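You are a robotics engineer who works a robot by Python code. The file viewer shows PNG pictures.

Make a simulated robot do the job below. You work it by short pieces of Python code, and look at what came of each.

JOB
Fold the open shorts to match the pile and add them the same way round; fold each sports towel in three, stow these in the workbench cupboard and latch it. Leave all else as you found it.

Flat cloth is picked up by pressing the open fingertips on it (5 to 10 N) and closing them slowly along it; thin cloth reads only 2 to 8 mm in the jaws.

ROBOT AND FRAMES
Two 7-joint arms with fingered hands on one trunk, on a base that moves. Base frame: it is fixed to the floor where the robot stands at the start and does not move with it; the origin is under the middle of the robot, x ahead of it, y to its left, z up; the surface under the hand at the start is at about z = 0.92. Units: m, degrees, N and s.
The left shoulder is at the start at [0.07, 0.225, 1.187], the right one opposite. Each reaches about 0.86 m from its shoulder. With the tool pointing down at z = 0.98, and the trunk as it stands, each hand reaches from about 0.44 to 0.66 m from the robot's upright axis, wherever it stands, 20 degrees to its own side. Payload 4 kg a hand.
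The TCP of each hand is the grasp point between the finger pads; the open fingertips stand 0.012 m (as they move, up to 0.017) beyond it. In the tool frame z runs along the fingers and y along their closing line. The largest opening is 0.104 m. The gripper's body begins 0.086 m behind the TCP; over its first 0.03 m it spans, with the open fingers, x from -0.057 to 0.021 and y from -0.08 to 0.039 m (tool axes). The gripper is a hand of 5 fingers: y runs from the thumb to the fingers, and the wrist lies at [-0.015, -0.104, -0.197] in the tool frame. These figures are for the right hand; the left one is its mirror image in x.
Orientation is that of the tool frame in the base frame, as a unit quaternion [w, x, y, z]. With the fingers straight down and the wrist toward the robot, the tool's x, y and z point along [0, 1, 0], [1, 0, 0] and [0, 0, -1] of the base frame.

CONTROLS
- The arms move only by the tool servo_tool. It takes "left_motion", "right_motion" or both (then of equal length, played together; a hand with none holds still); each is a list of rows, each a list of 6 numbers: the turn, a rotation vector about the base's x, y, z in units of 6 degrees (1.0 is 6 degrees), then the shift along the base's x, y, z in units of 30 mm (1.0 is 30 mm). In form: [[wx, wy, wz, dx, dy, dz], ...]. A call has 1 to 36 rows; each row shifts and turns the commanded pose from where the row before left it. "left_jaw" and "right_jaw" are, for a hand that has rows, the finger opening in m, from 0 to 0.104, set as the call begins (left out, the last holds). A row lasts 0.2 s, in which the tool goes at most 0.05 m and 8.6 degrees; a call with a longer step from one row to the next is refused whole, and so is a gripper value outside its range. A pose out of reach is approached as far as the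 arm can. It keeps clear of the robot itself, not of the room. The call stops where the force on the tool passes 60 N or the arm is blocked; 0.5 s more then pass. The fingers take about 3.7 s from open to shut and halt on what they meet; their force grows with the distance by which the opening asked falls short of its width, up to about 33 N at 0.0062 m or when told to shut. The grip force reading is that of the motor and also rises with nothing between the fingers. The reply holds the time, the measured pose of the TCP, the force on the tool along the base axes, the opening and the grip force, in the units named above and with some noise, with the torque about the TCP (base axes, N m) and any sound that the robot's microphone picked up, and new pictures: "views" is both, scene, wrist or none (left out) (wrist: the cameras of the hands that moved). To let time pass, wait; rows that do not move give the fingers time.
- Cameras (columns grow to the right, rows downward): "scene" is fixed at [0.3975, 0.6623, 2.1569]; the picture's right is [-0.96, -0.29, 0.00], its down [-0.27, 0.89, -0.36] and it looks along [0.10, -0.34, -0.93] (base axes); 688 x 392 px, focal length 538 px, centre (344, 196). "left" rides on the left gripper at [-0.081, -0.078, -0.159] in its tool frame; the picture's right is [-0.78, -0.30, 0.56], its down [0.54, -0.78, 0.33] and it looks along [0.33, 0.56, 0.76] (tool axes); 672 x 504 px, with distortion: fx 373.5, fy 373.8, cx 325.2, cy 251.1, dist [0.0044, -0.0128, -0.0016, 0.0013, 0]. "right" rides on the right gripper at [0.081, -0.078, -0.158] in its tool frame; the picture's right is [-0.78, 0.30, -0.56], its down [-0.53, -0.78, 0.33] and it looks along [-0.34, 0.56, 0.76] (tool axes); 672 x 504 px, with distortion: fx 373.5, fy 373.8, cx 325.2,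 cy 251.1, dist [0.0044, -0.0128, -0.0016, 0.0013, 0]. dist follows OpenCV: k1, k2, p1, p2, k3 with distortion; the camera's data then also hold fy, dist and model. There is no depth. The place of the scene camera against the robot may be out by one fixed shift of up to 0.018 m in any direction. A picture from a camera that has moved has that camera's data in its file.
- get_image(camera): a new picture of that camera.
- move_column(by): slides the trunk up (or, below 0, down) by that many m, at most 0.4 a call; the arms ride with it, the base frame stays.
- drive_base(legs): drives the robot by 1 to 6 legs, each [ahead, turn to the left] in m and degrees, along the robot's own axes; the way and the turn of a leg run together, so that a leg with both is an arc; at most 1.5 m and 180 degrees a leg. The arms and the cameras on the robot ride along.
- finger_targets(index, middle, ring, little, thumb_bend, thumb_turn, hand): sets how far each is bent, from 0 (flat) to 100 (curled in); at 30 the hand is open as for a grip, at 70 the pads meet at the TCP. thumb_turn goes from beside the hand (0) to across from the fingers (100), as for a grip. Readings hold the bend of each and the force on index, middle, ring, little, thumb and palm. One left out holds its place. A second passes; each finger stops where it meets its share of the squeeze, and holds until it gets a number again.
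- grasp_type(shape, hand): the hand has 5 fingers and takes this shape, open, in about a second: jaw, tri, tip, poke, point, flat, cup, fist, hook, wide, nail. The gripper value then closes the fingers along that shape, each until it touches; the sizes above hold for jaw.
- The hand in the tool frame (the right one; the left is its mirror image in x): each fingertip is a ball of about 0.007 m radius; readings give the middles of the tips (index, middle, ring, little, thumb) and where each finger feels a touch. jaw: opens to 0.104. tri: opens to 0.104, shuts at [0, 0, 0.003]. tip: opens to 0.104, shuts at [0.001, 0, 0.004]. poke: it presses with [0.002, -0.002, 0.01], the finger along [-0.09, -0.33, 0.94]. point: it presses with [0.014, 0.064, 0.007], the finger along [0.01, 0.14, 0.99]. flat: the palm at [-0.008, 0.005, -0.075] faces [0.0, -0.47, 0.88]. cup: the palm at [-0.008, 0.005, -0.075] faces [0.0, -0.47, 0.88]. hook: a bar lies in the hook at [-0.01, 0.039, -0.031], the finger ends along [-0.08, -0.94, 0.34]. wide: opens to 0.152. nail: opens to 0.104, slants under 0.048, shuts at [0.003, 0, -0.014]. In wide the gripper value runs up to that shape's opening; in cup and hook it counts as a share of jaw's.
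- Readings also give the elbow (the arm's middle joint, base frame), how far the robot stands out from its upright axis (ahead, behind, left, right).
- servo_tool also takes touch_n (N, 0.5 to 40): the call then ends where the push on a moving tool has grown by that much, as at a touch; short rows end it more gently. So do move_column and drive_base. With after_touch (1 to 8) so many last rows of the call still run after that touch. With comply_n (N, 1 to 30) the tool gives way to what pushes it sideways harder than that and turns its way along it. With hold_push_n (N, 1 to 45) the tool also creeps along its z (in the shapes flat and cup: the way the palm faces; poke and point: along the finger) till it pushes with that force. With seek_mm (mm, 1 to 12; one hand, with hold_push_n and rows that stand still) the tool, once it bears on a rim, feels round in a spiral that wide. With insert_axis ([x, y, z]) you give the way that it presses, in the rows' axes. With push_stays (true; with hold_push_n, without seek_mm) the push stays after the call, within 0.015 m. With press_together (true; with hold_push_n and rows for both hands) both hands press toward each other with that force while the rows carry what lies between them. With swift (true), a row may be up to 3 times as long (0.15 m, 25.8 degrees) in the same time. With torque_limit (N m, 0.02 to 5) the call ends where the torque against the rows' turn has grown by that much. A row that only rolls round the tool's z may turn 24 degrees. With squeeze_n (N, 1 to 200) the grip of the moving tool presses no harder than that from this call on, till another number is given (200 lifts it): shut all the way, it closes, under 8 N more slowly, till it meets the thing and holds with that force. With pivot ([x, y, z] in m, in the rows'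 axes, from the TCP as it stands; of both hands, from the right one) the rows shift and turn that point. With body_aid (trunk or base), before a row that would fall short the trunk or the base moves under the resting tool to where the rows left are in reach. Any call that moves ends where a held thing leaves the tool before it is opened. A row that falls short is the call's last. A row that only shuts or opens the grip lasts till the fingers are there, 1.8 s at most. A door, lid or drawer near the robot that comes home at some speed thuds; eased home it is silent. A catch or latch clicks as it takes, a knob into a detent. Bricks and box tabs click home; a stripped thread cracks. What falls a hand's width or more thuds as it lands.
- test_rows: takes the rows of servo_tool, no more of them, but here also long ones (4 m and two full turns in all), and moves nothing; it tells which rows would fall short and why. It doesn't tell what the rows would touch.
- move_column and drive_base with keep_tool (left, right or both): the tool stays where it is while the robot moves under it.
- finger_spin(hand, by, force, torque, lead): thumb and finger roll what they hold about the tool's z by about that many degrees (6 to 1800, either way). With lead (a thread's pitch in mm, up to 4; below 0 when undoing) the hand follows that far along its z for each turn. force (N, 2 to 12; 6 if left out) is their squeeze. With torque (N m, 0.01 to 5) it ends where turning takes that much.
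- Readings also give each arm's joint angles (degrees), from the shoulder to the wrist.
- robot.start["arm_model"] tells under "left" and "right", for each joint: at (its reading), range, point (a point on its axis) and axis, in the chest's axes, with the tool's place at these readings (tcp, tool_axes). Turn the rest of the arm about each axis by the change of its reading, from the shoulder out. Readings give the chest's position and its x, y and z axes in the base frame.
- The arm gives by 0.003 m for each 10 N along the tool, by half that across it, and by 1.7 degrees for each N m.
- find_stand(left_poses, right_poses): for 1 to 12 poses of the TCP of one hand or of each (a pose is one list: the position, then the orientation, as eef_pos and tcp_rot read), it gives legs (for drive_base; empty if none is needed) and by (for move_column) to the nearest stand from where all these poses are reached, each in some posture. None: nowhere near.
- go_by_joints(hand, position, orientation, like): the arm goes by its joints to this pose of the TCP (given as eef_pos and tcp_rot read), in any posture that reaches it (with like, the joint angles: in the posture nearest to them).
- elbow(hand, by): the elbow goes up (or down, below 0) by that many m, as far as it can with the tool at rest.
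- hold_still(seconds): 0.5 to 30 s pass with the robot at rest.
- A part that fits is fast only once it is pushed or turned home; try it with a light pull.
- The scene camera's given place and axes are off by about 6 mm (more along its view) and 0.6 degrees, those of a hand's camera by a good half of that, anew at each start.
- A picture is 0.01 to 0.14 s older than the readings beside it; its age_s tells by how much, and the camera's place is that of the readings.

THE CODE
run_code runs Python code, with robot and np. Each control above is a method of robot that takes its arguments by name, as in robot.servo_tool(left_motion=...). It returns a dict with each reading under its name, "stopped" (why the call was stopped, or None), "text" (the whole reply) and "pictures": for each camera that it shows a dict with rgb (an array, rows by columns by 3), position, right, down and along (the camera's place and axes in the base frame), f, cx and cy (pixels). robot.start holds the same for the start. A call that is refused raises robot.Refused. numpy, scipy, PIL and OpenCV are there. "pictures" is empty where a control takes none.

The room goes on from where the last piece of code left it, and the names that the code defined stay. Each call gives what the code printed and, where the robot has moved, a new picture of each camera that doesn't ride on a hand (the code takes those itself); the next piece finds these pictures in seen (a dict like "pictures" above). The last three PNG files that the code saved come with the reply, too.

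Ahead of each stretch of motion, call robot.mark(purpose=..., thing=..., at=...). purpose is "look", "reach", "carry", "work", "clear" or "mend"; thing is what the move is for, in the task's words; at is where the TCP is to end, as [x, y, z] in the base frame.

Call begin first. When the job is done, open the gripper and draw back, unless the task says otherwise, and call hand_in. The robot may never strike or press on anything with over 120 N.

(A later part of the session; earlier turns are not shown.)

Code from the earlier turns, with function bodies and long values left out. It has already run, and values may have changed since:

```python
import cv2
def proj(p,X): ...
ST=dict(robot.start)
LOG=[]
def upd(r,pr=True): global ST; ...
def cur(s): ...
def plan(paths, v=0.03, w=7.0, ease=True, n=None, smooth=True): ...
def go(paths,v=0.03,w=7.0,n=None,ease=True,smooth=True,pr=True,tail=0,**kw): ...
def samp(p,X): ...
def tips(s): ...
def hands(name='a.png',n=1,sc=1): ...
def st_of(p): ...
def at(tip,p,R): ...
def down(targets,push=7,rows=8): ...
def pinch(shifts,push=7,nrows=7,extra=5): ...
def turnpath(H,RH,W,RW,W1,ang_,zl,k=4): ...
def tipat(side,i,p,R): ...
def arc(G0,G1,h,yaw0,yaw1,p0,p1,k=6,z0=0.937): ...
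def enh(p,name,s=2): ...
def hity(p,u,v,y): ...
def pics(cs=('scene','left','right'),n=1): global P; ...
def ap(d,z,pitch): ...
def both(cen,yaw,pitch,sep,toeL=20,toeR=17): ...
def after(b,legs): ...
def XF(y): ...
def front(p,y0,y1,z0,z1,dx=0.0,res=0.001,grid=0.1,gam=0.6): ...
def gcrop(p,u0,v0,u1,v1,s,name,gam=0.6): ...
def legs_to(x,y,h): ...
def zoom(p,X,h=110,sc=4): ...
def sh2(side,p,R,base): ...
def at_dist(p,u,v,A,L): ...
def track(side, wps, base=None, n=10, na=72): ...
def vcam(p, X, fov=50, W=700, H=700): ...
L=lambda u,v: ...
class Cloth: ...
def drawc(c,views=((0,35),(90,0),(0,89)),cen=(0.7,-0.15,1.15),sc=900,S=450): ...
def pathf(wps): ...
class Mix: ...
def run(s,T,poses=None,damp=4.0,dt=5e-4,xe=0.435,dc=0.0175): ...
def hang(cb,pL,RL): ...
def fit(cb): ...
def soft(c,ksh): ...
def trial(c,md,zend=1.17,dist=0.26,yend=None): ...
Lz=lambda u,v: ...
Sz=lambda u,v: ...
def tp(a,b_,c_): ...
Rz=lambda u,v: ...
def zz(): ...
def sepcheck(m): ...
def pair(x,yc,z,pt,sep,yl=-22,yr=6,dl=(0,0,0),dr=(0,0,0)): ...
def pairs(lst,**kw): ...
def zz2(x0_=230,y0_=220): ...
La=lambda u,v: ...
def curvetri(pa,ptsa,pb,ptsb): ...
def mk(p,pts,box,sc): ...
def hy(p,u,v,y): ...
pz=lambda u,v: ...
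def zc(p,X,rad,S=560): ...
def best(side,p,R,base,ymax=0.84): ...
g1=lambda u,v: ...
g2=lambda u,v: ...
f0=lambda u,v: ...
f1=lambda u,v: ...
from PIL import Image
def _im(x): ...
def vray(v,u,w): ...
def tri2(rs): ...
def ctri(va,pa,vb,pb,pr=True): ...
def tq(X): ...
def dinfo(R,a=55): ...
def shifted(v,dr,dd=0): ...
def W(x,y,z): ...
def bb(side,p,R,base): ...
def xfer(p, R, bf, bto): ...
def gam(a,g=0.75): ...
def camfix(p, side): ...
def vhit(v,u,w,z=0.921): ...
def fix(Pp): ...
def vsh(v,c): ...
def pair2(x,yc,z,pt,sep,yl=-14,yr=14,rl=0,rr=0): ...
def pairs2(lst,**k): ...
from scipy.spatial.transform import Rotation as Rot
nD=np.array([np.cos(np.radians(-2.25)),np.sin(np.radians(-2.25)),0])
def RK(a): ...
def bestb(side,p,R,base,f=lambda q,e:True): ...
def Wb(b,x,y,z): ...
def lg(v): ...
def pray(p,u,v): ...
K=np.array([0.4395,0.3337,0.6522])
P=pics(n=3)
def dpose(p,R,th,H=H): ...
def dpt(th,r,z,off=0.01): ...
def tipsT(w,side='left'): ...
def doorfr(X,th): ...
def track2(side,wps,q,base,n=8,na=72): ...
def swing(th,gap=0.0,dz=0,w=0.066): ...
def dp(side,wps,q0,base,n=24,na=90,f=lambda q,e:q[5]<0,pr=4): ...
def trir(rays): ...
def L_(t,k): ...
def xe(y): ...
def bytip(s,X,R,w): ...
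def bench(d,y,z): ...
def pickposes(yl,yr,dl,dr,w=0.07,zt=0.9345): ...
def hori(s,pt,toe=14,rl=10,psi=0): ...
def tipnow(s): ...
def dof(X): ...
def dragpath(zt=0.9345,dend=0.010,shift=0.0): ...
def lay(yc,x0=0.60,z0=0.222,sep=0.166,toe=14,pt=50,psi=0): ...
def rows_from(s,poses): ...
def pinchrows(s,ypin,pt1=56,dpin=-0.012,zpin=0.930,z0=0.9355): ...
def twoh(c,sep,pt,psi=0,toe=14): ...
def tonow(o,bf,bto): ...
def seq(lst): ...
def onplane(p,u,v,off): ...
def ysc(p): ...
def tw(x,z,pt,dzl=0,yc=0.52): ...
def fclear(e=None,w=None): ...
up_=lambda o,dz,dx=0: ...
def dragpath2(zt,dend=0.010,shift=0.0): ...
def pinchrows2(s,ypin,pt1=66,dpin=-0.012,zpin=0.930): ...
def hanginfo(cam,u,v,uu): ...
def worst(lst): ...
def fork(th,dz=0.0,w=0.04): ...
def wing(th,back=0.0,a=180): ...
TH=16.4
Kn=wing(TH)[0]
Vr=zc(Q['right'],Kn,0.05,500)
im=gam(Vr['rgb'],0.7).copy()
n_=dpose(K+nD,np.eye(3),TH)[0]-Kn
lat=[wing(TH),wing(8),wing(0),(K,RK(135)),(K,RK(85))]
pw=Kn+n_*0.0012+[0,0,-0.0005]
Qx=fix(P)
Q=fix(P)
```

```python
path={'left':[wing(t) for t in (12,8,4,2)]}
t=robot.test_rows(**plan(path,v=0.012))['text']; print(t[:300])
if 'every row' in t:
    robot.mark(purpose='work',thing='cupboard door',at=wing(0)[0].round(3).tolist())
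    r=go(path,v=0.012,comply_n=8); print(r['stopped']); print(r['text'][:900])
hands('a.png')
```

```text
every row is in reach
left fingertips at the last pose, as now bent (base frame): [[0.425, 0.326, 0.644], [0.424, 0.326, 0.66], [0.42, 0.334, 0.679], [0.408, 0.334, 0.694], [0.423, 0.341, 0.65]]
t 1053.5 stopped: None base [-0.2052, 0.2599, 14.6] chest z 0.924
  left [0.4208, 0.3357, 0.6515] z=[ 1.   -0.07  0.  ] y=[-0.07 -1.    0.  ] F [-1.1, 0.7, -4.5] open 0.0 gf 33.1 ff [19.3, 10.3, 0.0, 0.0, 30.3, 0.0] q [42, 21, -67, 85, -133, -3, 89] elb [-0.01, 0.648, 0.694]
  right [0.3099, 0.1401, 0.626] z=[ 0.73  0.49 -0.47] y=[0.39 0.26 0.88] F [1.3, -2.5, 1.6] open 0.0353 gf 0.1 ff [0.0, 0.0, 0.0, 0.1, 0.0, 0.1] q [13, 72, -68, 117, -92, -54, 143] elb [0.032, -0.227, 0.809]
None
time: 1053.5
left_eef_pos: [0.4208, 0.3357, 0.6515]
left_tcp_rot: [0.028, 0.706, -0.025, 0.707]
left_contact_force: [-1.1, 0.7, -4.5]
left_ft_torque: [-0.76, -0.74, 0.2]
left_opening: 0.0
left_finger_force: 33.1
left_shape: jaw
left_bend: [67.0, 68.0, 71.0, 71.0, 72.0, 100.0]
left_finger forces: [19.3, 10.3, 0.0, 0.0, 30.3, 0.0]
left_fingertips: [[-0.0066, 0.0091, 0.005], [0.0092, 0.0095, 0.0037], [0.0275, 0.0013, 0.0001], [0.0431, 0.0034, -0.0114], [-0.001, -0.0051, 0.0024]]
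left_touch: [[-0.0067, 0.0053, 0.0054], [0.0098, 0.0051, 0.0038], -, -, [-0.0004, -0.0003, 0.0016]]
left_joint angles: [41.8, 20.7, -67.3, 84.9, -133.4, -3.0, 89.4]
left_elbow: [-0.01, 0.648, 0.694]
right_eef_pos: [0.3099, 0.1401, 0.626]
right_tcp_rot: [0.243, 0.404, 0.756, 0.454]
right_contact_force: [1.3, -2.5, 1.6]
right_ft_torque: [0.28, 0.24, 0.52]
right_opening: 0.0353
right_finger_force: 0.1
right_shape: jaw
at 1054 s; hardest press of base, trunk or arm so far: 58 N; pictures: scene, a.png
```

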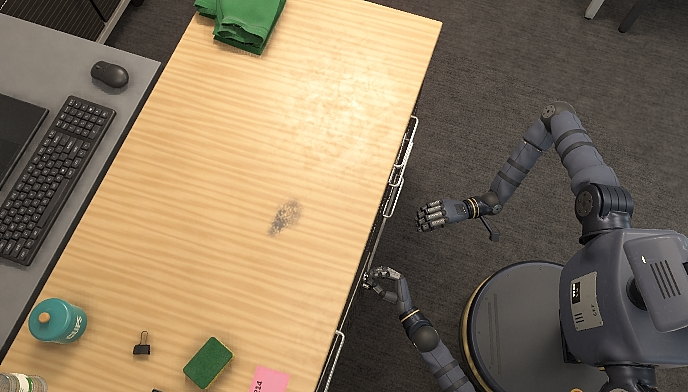

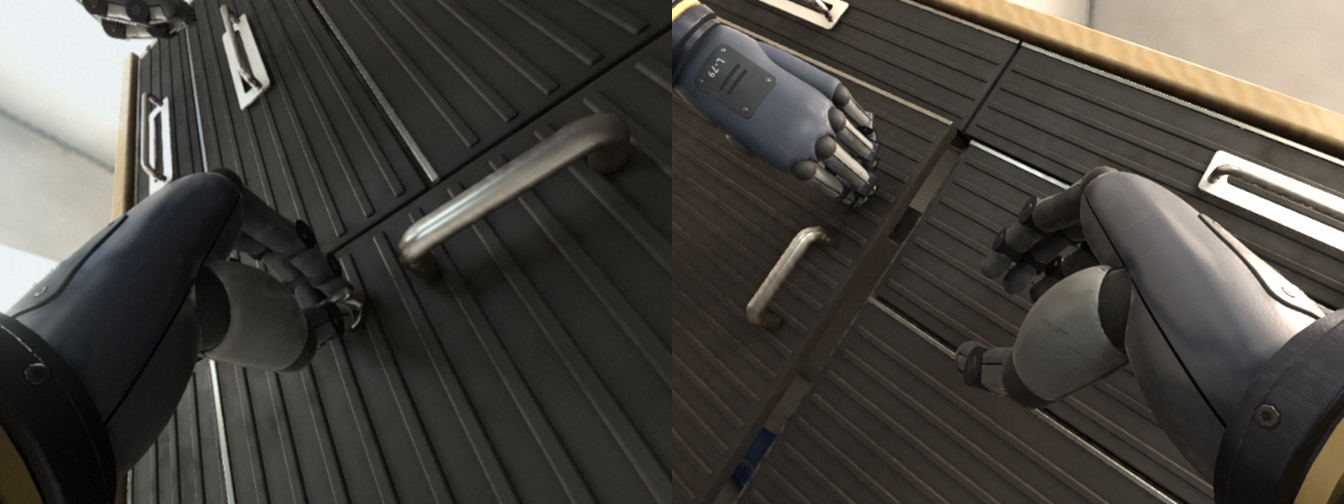

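```python
path={'left':[wing(0,back=-0.003)]}
print(robot.test_rows(**plan(path,v=0.003))['text'][:100])
r=go(path,v=0.003,touch_n=6); print(r['stopped']); print(r['text'][:500]); print([l for l in r['text'].split('\n') if 'sound' in l.lower()])
hands('a.png')
```

```text
every row is in reach
left fingertips at the last pose, as now bent (base frame): [[0.446, 0.325, 0.
t 1055.7 stopped: None base [-0.2053, 0.2599, 14.6] chest z 0.924
  left [0.4401, 0.3338, 0.6516] z=[ 1.   -0.04  0.  ] y=[-0.04 -1.   -0.  ] F [-7.2, 2.2, -7.2] open 0.0 gf 32.6 ff [19.2, 10.2, 0.0, 0.1, 31.8, 0.0] q [42, 17, -65, 81, -133, -2, 88] elb [-0.001, 0.631, 0.691]
  right [0.3098, 0.1402, 0.6261] z=[ 0.73  0.49 -0.47] y=[0.39 0.26 0.88] F [1.4, -2.5, 1.7] open 0.0353 gf 0.1 ff [0.1, 0.0, 0.1, 0.0, 0.0, 0.0] q [13, 72, -68, 117, -92, -54, 143] elb [0.033, -0.227, 0.809]
None
time: 1055.7
left_eef_pos: [0.4401, 0.3338, 0.6516]
left_tcp_rot: [0.014, 0.706, -0.015, 0.708]
left_contact_force: [-7.2, 2.2, -7.2]
left_ft_torque: [-0.64, -0.66, 0.23]
left_opening: 0.0
left_finger_force: 32.6
left_shape: jaw
left_bend: [67.0, 68.0, 71.0, 71.0, 72.0, 100.0]
left_finger forces: [19.2, 10.2, 0.0, 0.1, 31.8, 0.0]
left_fingertips: [[-0.0066, 0.0091, 0.005], [0.0092, 0.0095, 0.0037], [0.0275, 0.0013, 0.0001], [0.0431, 0.0034, -0.0114], [-0.001, -0.0051, 0.0024]]
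left_touch: [[-0.0
[]
at 1056 s; hardest press of base, trunk or arm so far: 58 N; pictures: scene, a.png
```

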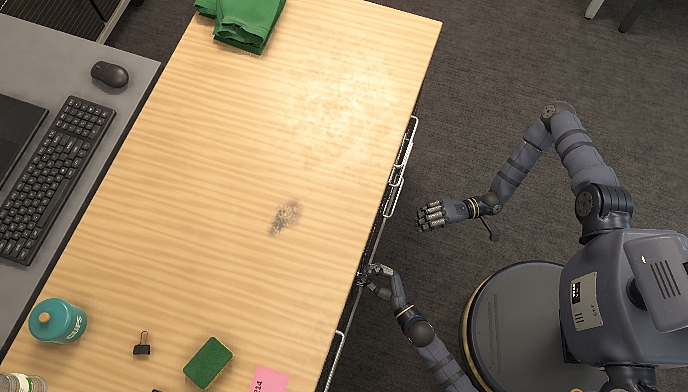

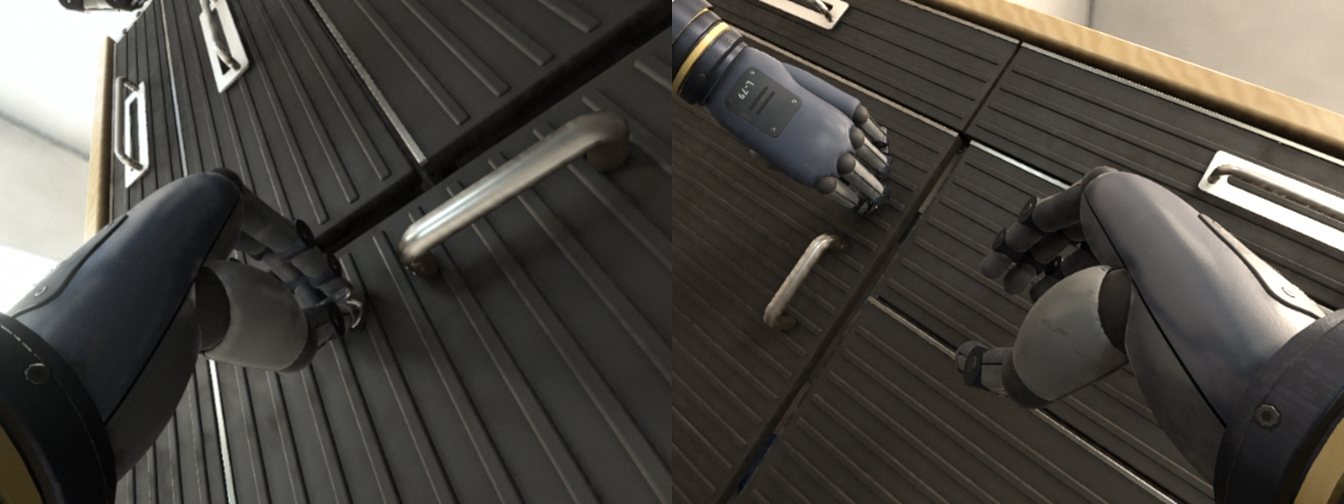

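```python
p,R=cur('left'); piv=(R[:,1]*0.002).round(4).tolist()
st=[0.4,0.8]+[1.0]*12+[0.9,0.5,0.4]
print(sum(st)*6)
rows=[list(-nD*s)+[0,0,0] for s in st]
t=robot.test_rows(left_motion=rows)['text']; print(t[:100])
if 'every row' in t:
    robot.mark(purpose='work',thing='cupboard latch',at=p.round(3).tolist())
    r=upd(robot.servo_tool(left_motion=rows,pivot=piv,torque_limit=0.6)); print(r['stopped']); print(r['text'])
    p2,R2=cur('left'); print('turned',np.degrees(Rot.from_matrix(R2@R.T).as_rotvec()))
hands('a.png')
```

```text
90.0
every row is in reach
left fingertips at the last pose, as now bent (base frame): [[0.446, 0.327, 0.
t 1059.4 stopped: None base [-0.2052, 0.2599, 14.6] chest z 0.9247
  left [0.4399, 0.3301, 0.6489] z=[ 1.   -0.04 -0.01] y=[ 0.01 -0.01  1.  ] F [-7.6, 1.8, -5.1] open 0.0 gf 33.0 ff [18.4, 11.3, 0.0, 0.0, 33.7, 0.1] q [36, -2, -68, 51, -116, -64, 143] elb [0.005, 0.517, 0.661]
  right [0.3098, 0.1398, 0.6261] z=[ 0.73  0.49 -0.47] y=[0.39 0.26 0.88] F [1.3, -2.5, 1.7] open 0.0353 gf 0.0 ff [0.0, 0.0, 0.0, 0.0, 0.1, 0.1] q [13, 72, -68, 117, -92, -54, 143] elb [0.032, -0.227, 0.809]
None
time: 1059.4
left_eef_pos: [0.4399, 0.3301, 0.6489]
left_tcp_rot: [0.506, 0.513, 0.49, 0.491]
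left_contact_force: [-7.6, 1.8, -5.1]
left_ft_torque: [-0.03, -0.51, -0.3]
left_opening: 0.0
left_finger_force: 33.0
left_shape: jaw
left_bend: [67.0, 67.0, 71.0, 71.0, 71.0, 100.0]
left_finger forces: [18.4, 11.3, 0.0, 0.0, 33.7, 0.1]
left_fingertips: [[-0.0052, 0.0085, 0.005], [0.0122, 0.0103, 0.0035], [0.0275, 0.0013, 0.0001], [0.0431, 0.0034, -0.0114], [0.0001, -0.0066, 0.0015]]
left_touch: [[-0.0049, 0.0038, 0.005], [0.0132, 0.0058, 0.0045], -, -, [0.0009, -0.0016, 0.0017]]
left_joint angles: [35.5, -2.1, -67.7, 50.9, -116.2, -64.1, 143.2]
left_elbow: [0.005, 0.517, 0.661]
right_eef_pos: [0.3098, 0.1398, 0.6261]
right_tcp_rot: [0.243, 0.403, 0.756, 0.455]
right_contact_force: [1.3, -2.5, 1.7]
right_ft_torque: [0.27, 0.24, 0.52]
right_opening: 0.0353
right_finger_force: 0.0
right_shape: jaw
right_bend: [56.0, 56.0, 56.0, 56.0, 57.0, 100.0]
right_finger forces: [0.0, 0.0, 0.0, 0.0, 0.1, 0.1]
right_fingertips: [[0.0062, 0.0249, 0.0036], [-0.0111, 0.024, 0.004], [-0.0271, 0.026, -0.0001], [-0.0428, 0.028, -0.0123], [0.0004, -0.0259, 0.0029]]
right_joint angles: [13.2, 71.8, -67.6, 116.6, -92.1, -54.4, 142.9]
right_elbow: [0.032, -0.227, 0.809]
left joints allow a turn about the tool's z of: [150.0, -20.0]
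trunk travel left (down, up): [-0.42, 0.52]
robot x, y, heading: [-0.2052, 0.2599, 14.6]
stands out: [0.66, 0.27, 0.31, 0.61]
chest position: [-0.2039, 0.2614, 0.9247]
chest axes: [[0.9675, 0.253, 0.0], [-0.253, 0.9675, 0.0003], [0.0001, -0.0003, 1.0]]
hardest press of base, trunk or arm so far: 58 N
stops so far: 2
turned [-89.54704012   3.94224176   0.28745513]
at 1059 s; hardest press of base, trunk or arm so far: 58 N; pictures: scene, a.png
```

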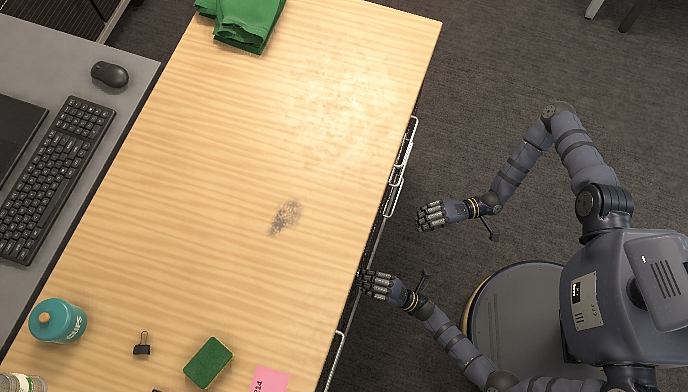

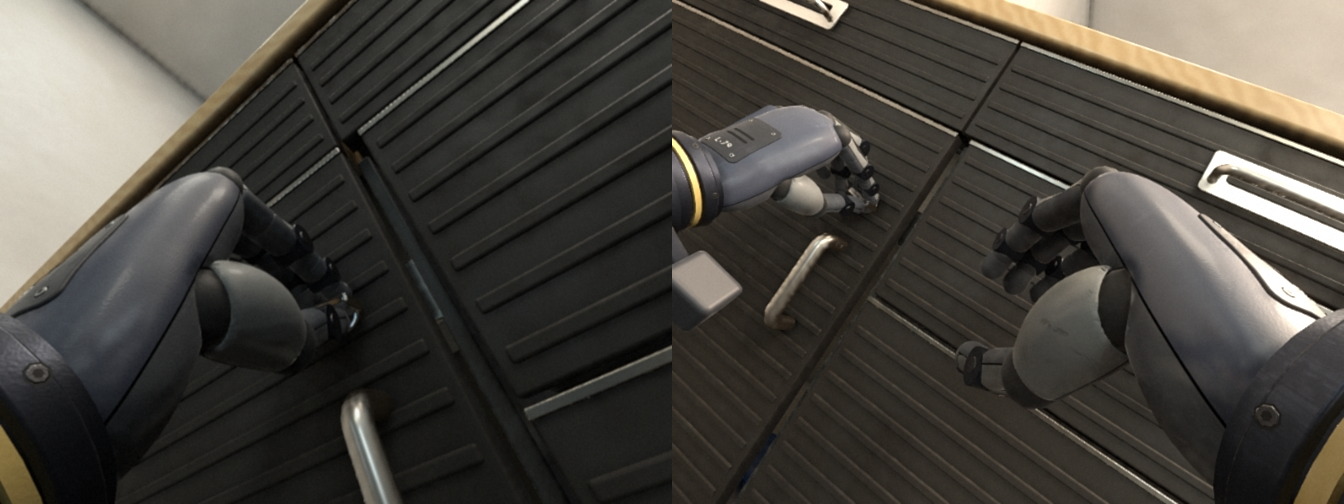

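```python
pics(('left','right'),6)
a=Image.fromarray(P['left']['rgb']).crop((280,230,470,380)).resize((760,600),Image.BICUBIC)
b=Image.fromarray(P['right']['rgb']).crop((140,160,266,260)).resize((756,600),Image.BICUBIC)
im=np.hstack([np.array(a),np.array(b)]).astype(float)/255
Image.fromarray((im**0.55*255).astype(np.uint8)).save('a.png')
print([l for L in LOG[-3:] for l in L.split('\n') if 'click' in l.lower() or 'sound' in l.lower() or 'hear' in l.lower()])
print([l for L in LOG for l in L.split('\n') if 'click' in l.lower() or 'sound' in l.lower() or 'hear' in l.lower()][:10])
```

```text
['heard: click']
['heard: click']
at 1059 s; hardest press of base, trunk or arm so far: 58 N; pictures: a.png
```

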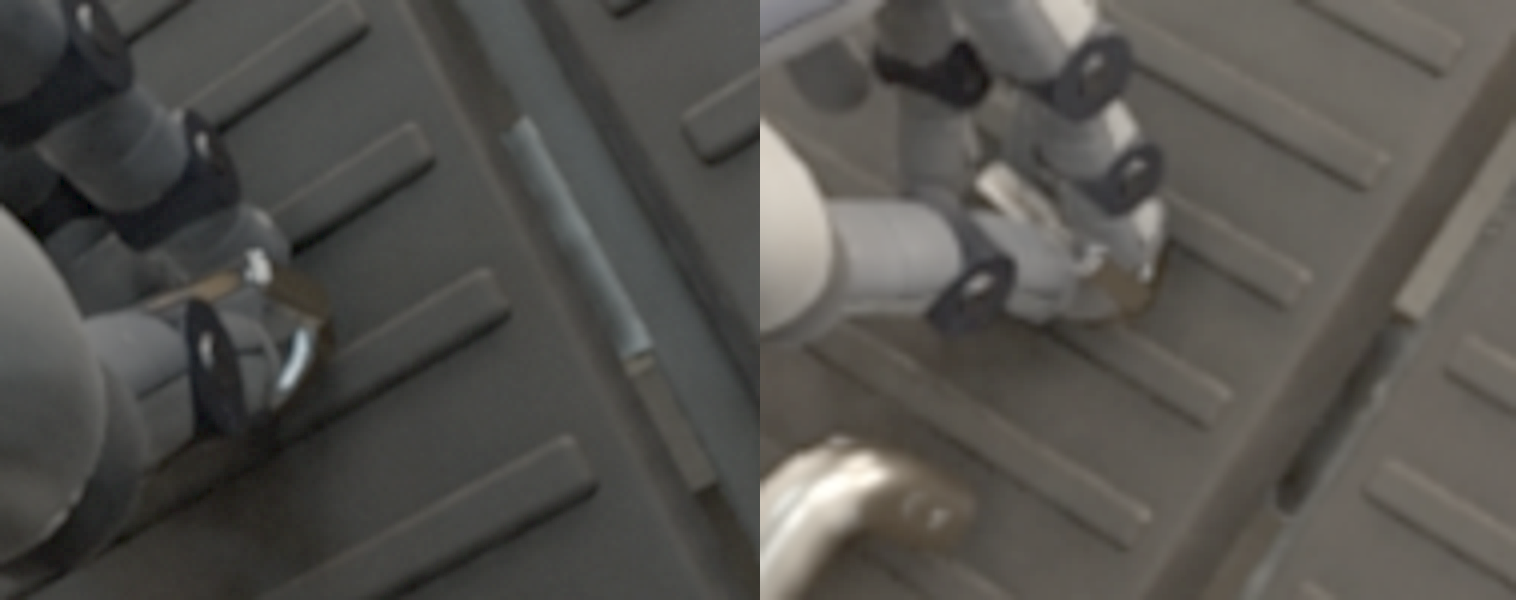

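```python
print([i for i,L in enumerate(LOG[-3:]) if 'heard' in L])
p,R=cur('left'); piv=(R[:,1]*0.002).round(4).tolist()
rows=[list(-nD*s)+[0,0,0] for s in [0.3,0.4,0.4,0.35,0.25,0.15]]
t=robot.test_rows(left_motion=rows)['text']; print(t[:100])
if 'every row' in t:
    r=upd(robot.servo_tool(left_motion=rows,pivot=piv,torque_limit=0.35)); print(r['stopped']); print('\n'.join(l for l in r['text'].split('\n') if l.startswith('left') or 'heard' in l))
    p2,R2=cur('left'); print('turned',np.degrees(Rot.from_matrix(R2@R.T).as_rotvec()))
def wz():
    pics(('left','right'),6)
    a=Image.fromarray(P['left']['rgb']).crop((280,230,470,380)).resize((760,600),Image.BICUBIC)
    b=Image.fromarray(P['right']['rgb']).crop((140,160,266,260)).resize((756,600),Image.BICUBIC)
    im=np.hstack([np.array(a),np.array(b)]).astype(float)/255
    Image.fromarray((im**0.55*255).astype(np.uint8)).save('a.png')
wz()
```

```text
[1]
every row is in reach
left fingertips at the last pose, as now bent (base frame): [[0.447, 0.328, 0.
t 1060.9 stopped: None base [-0.2052, 0.2599, 14.6] chest z 0.9248
  left [0.4398, 0.3295, 0.6494] z=[ 1.   -0.04 -0.  ] y=[0.01 0.19 0.98] F [-7.1, 0.4, -6.1] open 0.0 gf 33.0 ff [17.4, 13.4, 0.0, 0.0, 34.1, 0.0] q [39, -4, -76, 48, -102, -72, 148] elb [0.02, 0.509, 0.672]
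  right [0.31, 0.1397, 0.6259] z=[ 0.73  0.49 -0.47] y=[0.39 0.26 0.88] F [1.4, -2.5, 1.9] open 0.0353 gf 0.1 ff [0.0, 0.1, 0.0, 0.0, 0.0, 0.1] q [13, 72, -68, 117, -92, -54, 143] elb [0.032, -0.227, 0.809]
None
left_eef_pos: [0.4398, 0.3295, 0.6494]
left_tcp_rot: [0.552, 0.463, 0.536, 0.439]
left_contact_force: [-7.1, 0.4, -6.1]
left_ft_torque: [0.08, -0.69, -0.32]
left_opening: 0.0
left_finger_force: 33.0
left_shape: jaw
left_bend: [68.0, 67.0, 71.0, 71.0, 71.0, 100.0]
left_finger forces: [17.4, 13.4, 0.0, 0.0, 34.1, 0.0]
left_fingertips: [[-0.0056, 0.0075, 0.0056], [0.0121, 0.0111, 0.0035], [0.0275, 0.0013, 0.0001], [0.0431, 0.0034, -0.0114], [0.0001, -0.0066, 0.0015]]
left_touch: [[-0.0035, 0.0031, 0.0049], [0.0131, 0.0066, 0.0039], -, -, [0.0009, -0.0021, 0.0021]]
left_joint angles: [38.7, -4.0, -75.8, 48.2, -102.4, -72.3, 148.2]
left_elbow: [0.02, 0.509, 0.672]
left joints allow a turn about the tool's z of: [100.0, -30.0]
turned [-11.13168593   0.32856406  -0.0918418 ]
at 1061 s; hardest press of base, trunk or arm so far: 58 N; pictures: scene, a.png
```

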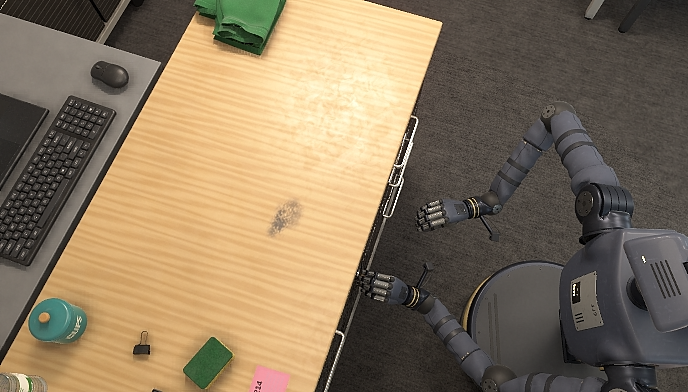

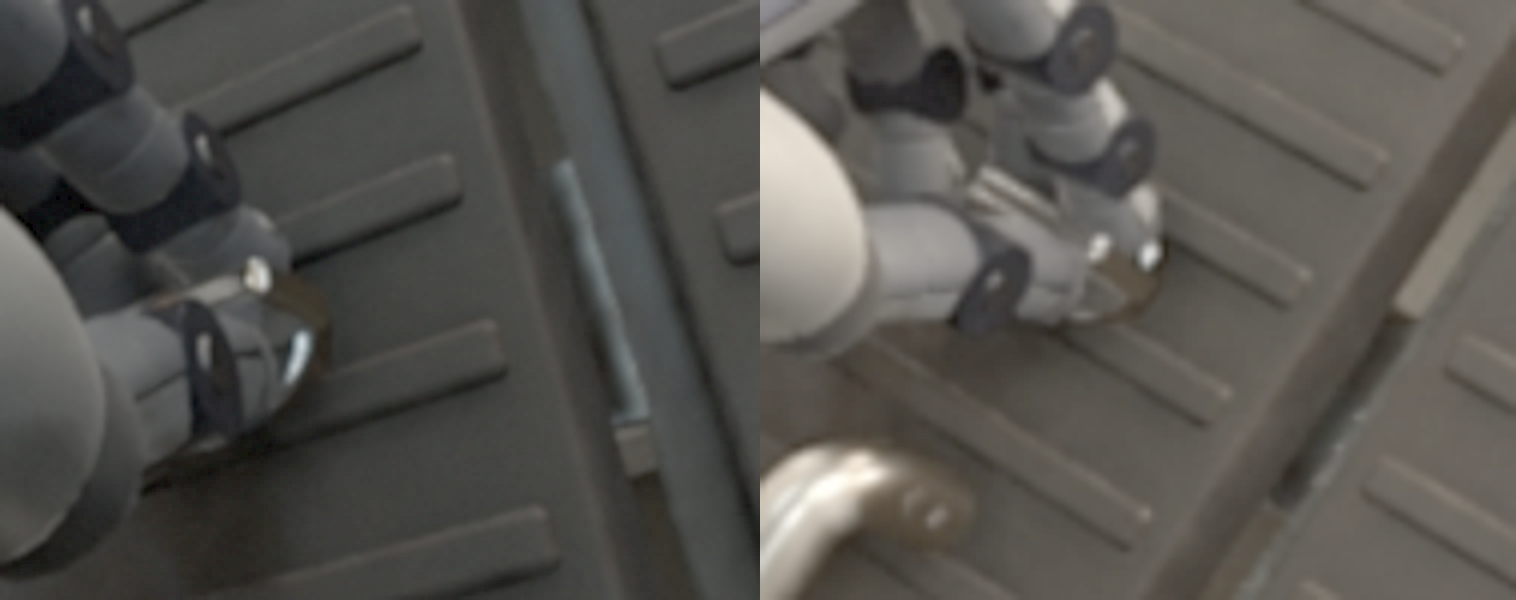

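```python
import re
for i,L in enumerate(LOG):
    m=re.search(r'left_eef_pos: \[([^\]]*)\]',L)
    if not m: continue
    p=np.array(eval('['+m.group(1)+']'))
    if abs(p[2]-0.652)<0.02 and abs(p[1]-0.34)<0.05 and p[0]>0.3:
        print(i,re.search(r'time: \S+',L).group(0),p,re.search(r'left_contact_force: .*',L).group(0),re.search(r'left_opening: .*',L).group(0),[l for l in L.split('\n') if 'heard' in l or l.lower().startswith('stopped') or 'touch at' in l])
im=np.hstack([P['left']['rgb'],P['right']['rgb']]).astype(float)/255
Image.fromarray((im**0.55*255).astype(np.uint8)).save('b.png')
```

```text
213 time: 753.2 [0.3935 0.3369 0.6513] left_contact_force: [-1.9, -0.4, -4.8] left_opening: 0.0284 []
214 time: 755.6 [0.44   0.3335 0.6518] left_contact_force: [-3.8, -1.7, -5.7] left_opening: 0.0284 []
215 time: 757.6 [0.4402 0.3338 0.6524] left_contact_force: [-2.5, -1.0, -4.9] left_opening: 0.0023 []
216 time: 759.0 [0.4329 0.3343 0.6522] left_contact_force: [1.2, -0.5, -5.5] left_opening: 0.0023 []
217 time: 760.8 [0.4028 0.3374 0.6516] left_contact_force: [-0.1, 0.0, -4.9] left_opening: 0.0017 []
308 time: 1053.5 [0.4208 0.3357 0.6515] left_contact_force: [-1.1, 0.7, -4.5] left_opening: 0.0 []
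309 time: 1055.7 [0.4401 0.3338 0.6516] left_contact_force: [-7.2, 2.2, -7.2] left_opening: 0.0 ['heard: click']
310 time: 1059.4 [0.4399 0.3301 0.6489] left_contact_force: [-7.6, 1.8, -5.1] left_opening: 0.0 []
311 time: 1060.9 [0.4398 0.3295 0.6494] left_contact_force: [-7.1, 0.4, -6.1] left_opening: 0.0 []
at 1061 s; hardest press of base, trunk or arm so far: 58 N; pictures: b.png
```

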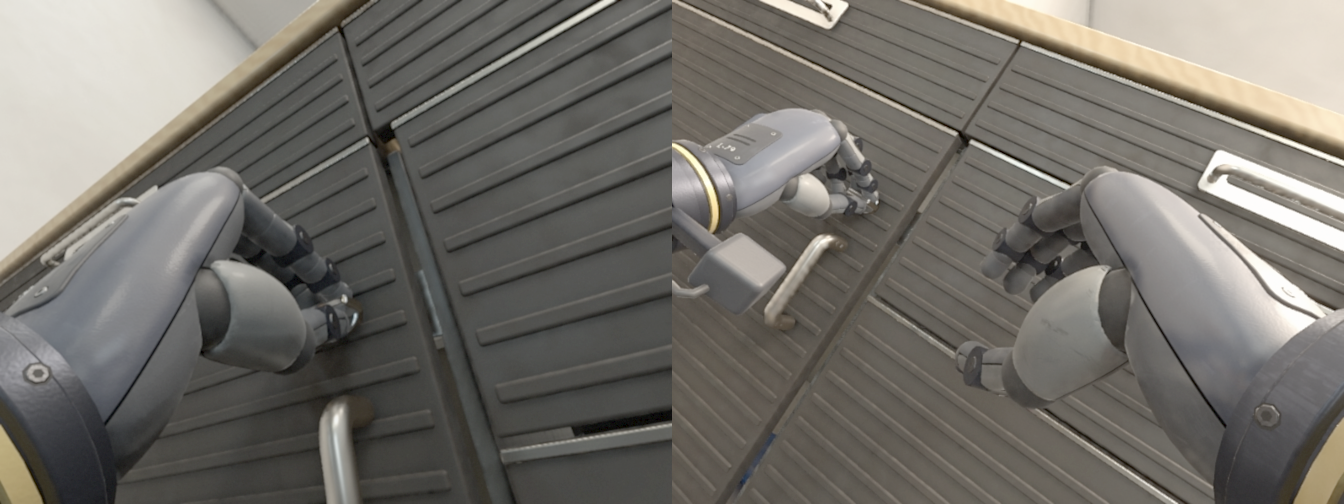

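```python
p,R=cur('left')
robot.mark(purpose='work',thing='cupboard latch',at=(p-nD*0.008).round(3).tolist())
rows=[[0,0,0]+list(-nD*0.002/0.03) for _ in range(6)]
r=upd(robot.servo_tool(left_motion=rows,touch_n=15)); print(r['stopped']); print('\n'.join(l for l in r['text'].split('\n') if l.startswith('left') or 'heard' in l))
print('moved',cur('left')[0]-p)
wz()
```

```text
t 1062.8 stopped: stopped in row 6 (left hand): the force on the tool changed by as much as was asked; the commanded pose now lies on the row's line, as far along as the tool got base [-0.2053, 0.2598, 14.6] chest z 0.9251
  left [0.4375, 0.3306, 0.6496] z=[ 1.   -0.04 -0.01] y=[0.01 0.19 0.98] F [1.9, -2.1, -5.5] open 0.0 gf 32.9 ff [17.5, 11.1, 0.0, 0.1, 32.4, 0.0] q [42, -3, -83, 50, -94, -76, 147] elb [0.029, 0.518, 0.682]
  right [0.3104, 0.1398, 0.6254] z=[ 0.73  0.49 -0.47] y=[0.39 0.26 0.88] F [2.0, -3.0, 1.8] open 0.0353 gf 0.0 ff [0.0, 0.0, 0.1, 0.0, 0.1, 0.1] q [13, 72, -68, 116, -92, -54, 143] elb [0.033, -0.227, 0.809]
stopped in row 6 (left hand): the force on the tool changed by as much as was asked; the commanded pose now lies on the row's line, as far along as the tool got
left_eef_pos: [0.4375, 0.3306, 0.6496]
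left_tcp_rot: [0.553, 0.463, 0.538, 0.437]
left_contact_force: [1.9, -2.1, -5.5]
left_ft_torque: [-0.05, -0.86, -0.02]
left_opening: 0.0
left_finger_force: 32.9
left_shape: jaw
left_bend: [69.0, 67.0, 71.0, 71.0, 71.0, 100.0]
left_finger forces: [17.5, 11.1, 0.0, 0.1, 32.4, 0.0]
left_fingertips: [[-0.0057, 0.0074, 0.0046], [0.0112, 0.0096, 0.0041], [0.0275, 0.0013, 0.0001], [0.0431, 0.0034, -0.0114], [0.0011, -0.006, 0.0021]]
left_touch: [[-0.0044, 0.0027, 0.0061], [0.0112, 0.0057, 0.0039], -, -, [0.0017, -0.0022, 0.0015]]
left_joint angles: [41.8, -2.7, -83.3, 49.7, -94.3, -75.8, 146.9]
left_elbow: [0.029, 0.518, 0.682]
left joints allow a turn about the tool's z of: [100.0, -40.0]
moved [-0.0023  0.0011  0.0002]
at 1063 s; hardest press of base, trunk or arm so far: 58 N; pictures: scene, a.png
```

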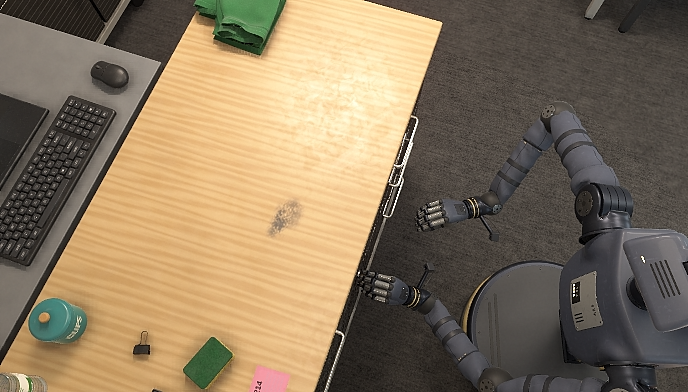

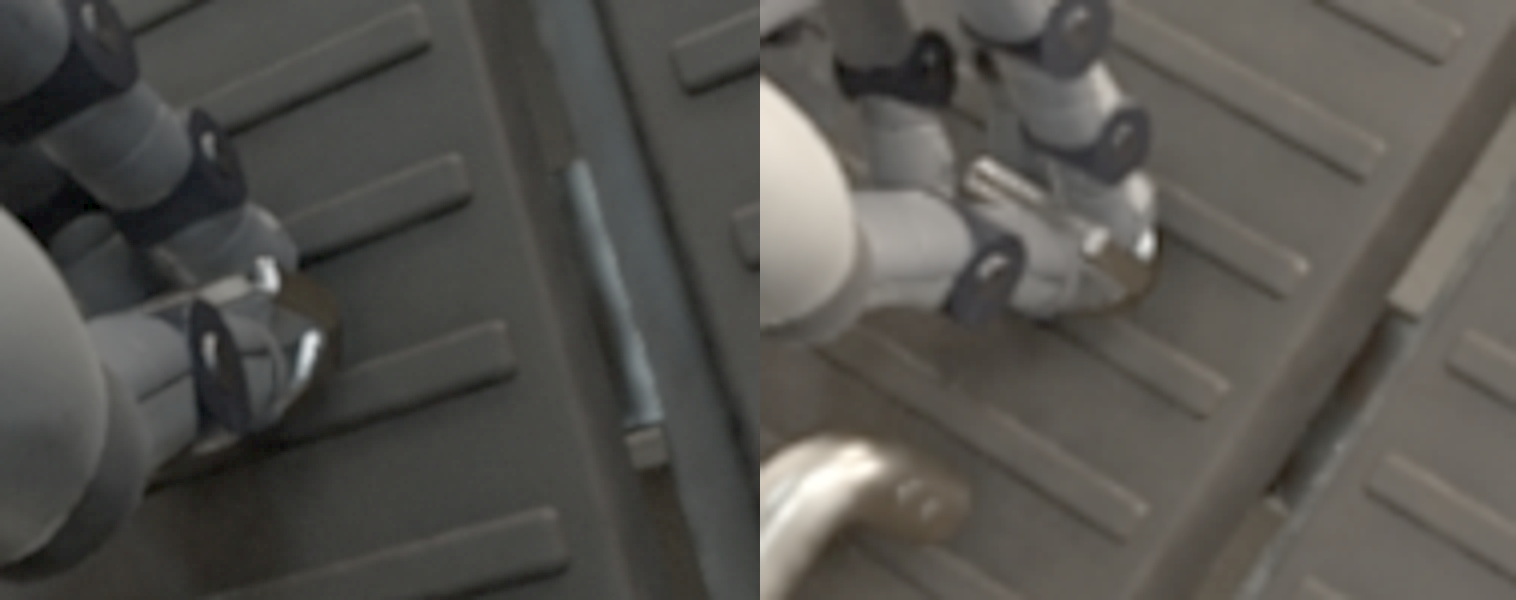

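```python
p,R=cur('left'); tgt=p-nD*0.10
path={'left':[(tgt,R)]}
m=plan(path,v=0.02)
t=robot.test_rows(**m)['text']; print(t[:200])
if 'every row' in t:
    robot.mark(purpose='clear',thing='cupboard latch',at=tgt.round(3).tolist())
    r=upd(robot.servo_tool(left_motion=[[0]*6],left_jaw=0.03)); print(r['stopped'])
    if not r['stopped'] and r['left_opening']>0.018:
        r=go(path,v=0.02); print(r['stopped'],[l for l in r['text'].split('\n') if 'heard' in l])
wz()
im=np.hstack([P['left']['rgb'],P['right']['rgb']]).astype(float)/255
Image.fromarray((im**0.6*255).astype(np.uint8)).save('b.png')
```

```text
every row is in reach
left fingertips at the last pose, as now bent (base frame): [[0.341, 0.331, 0.658], [0.341, 0.348, 0.658], [0.338, 0.363, 0.646], [0.326, 0.379, 0.645], [0.339, 0.335, 0.644]]
t 1064.6 stopped: None base [-0.2052, 0.2599, 14.6] chest z 0.9251
  left [0.4367, 0.3301, 0.6503] z=[ 1.   -0.04 -0.01] y=[0.02 0.19 0.98] F [-2.2, 0.1, -5.9] open 0.0284 gf 0.1 ff [0.0, 0.1, 0.0, 0.0, 0.1, 0.0] q [42, -3, -83, 50, -94, -76, 147] elb [0.029, 0.518, 0.681]
  right [0.3099, 0.1398, 0.6258] z=[ 0.73  0.49 -0.47] y=[0.39 0.26 0.88] F [2.0, -3.2, 1.9] open 0.0353 gf 0.1 ff [0.0, 0.0, 0.1, 0.1, 0.0, 0.0] q [13, 72, -68, 116, -92, -54, 143] elb [0.032, -0.227, 0.809]
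None
t 1066.4 stopped: None base [-0.2052, 0.2599, 14.6] chest z 0.9251
  left [0.3369, 0.3353, 0.6497] z=[ 1.   -0.04 -0.  ] y=[0.01 0.19 0.98] F [-0.9, -1.2, -5.7] open 0.029 gf 0.0 ff [0.0, 0.1, 0.1, 0.0, 0.0, 0.0] q [33, 10, -85, 76, -97, -80, 133] elb [-0.027, 0.578, 0.651]
  right [0.3099, 0.1398, 0.6259] z=[ 0.73  0.49 -0.47] y=[0.39 0.26 0.88] F [1.9, -3.1, 1.9] open 0.0353 gf 0.1 ff [0.0, 0.0, 0.1, 0.1, 0.1, 0.1] q [13, 72, -68, 116, -92, -54, 143] elb [0.032, -0.227, 0.809]
None []
at 1066 s; hardest press of base, trunk or arm so far: 58 N; pictures: scene, a.png, b.png
```

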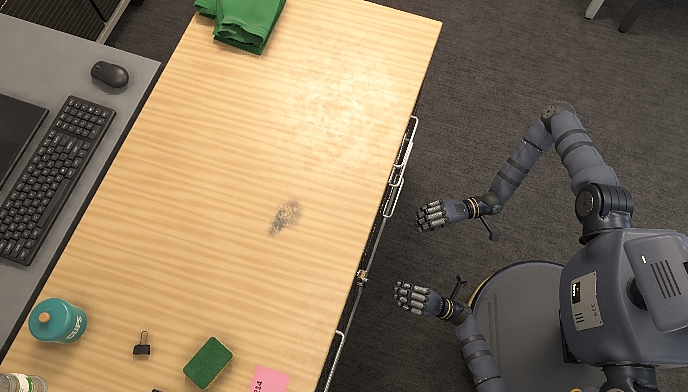

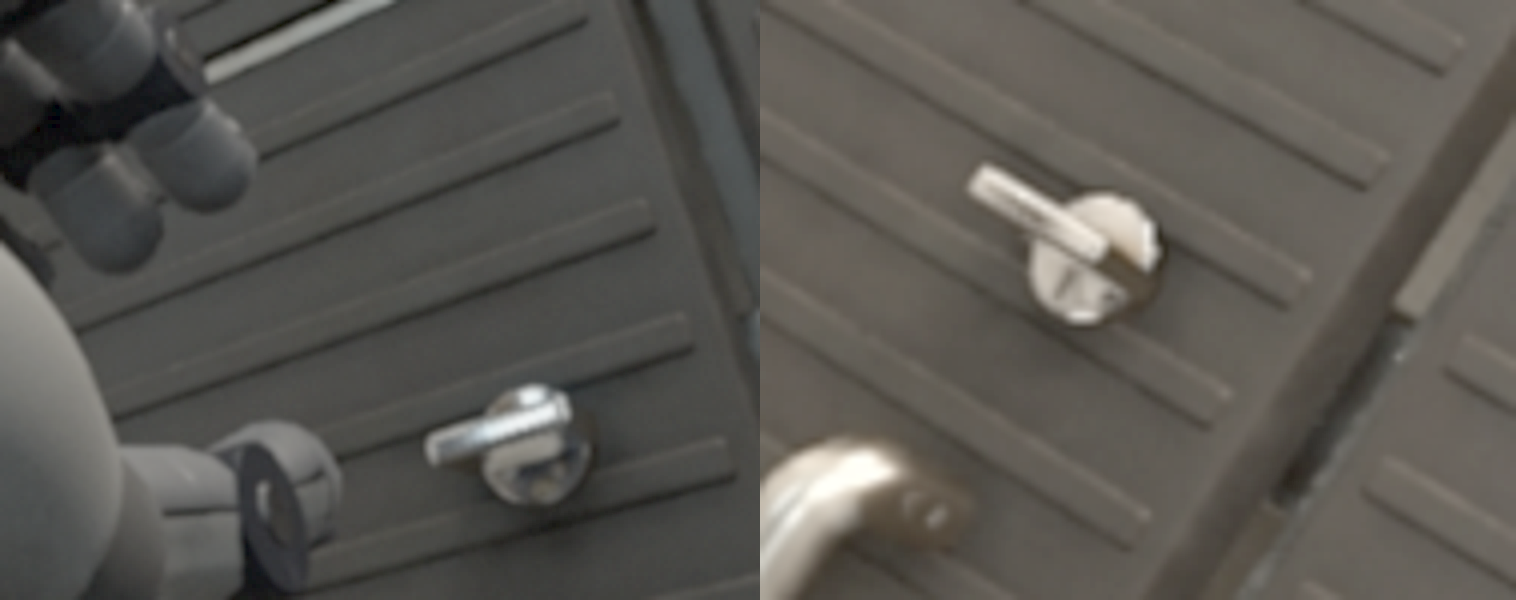

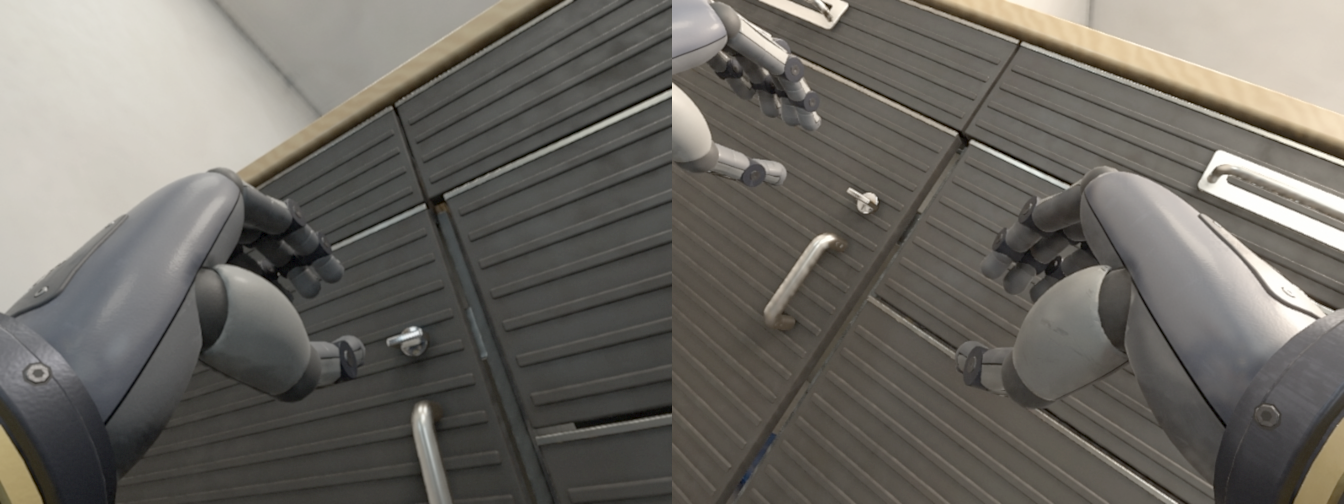

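```python
pics(('scene',),4)
s0=robot.start['pictures']['scene']['rgb']; s1=P['scene']['rgb']
Image.fromarray(np.vstack([s0,s1]).astype(np.uint8)).resize((1032,1176),Image.BICUBIC).save('a.png')
```

```text
at 1066 s; hardest press of base, trunk or arm so far: 58 N; pictures: a.png
```

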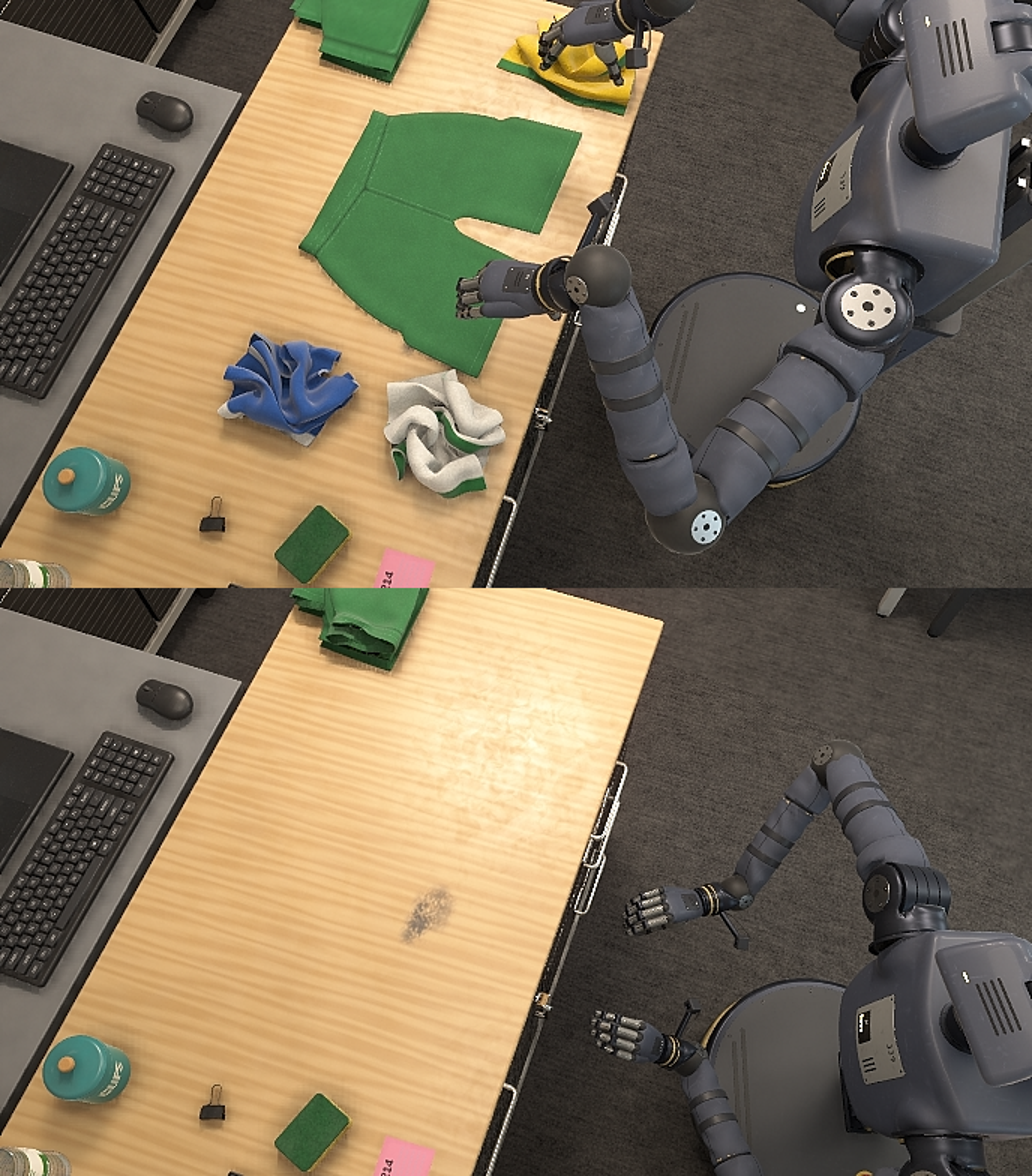

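Request:
hand_in()

```text
Handed in.
```

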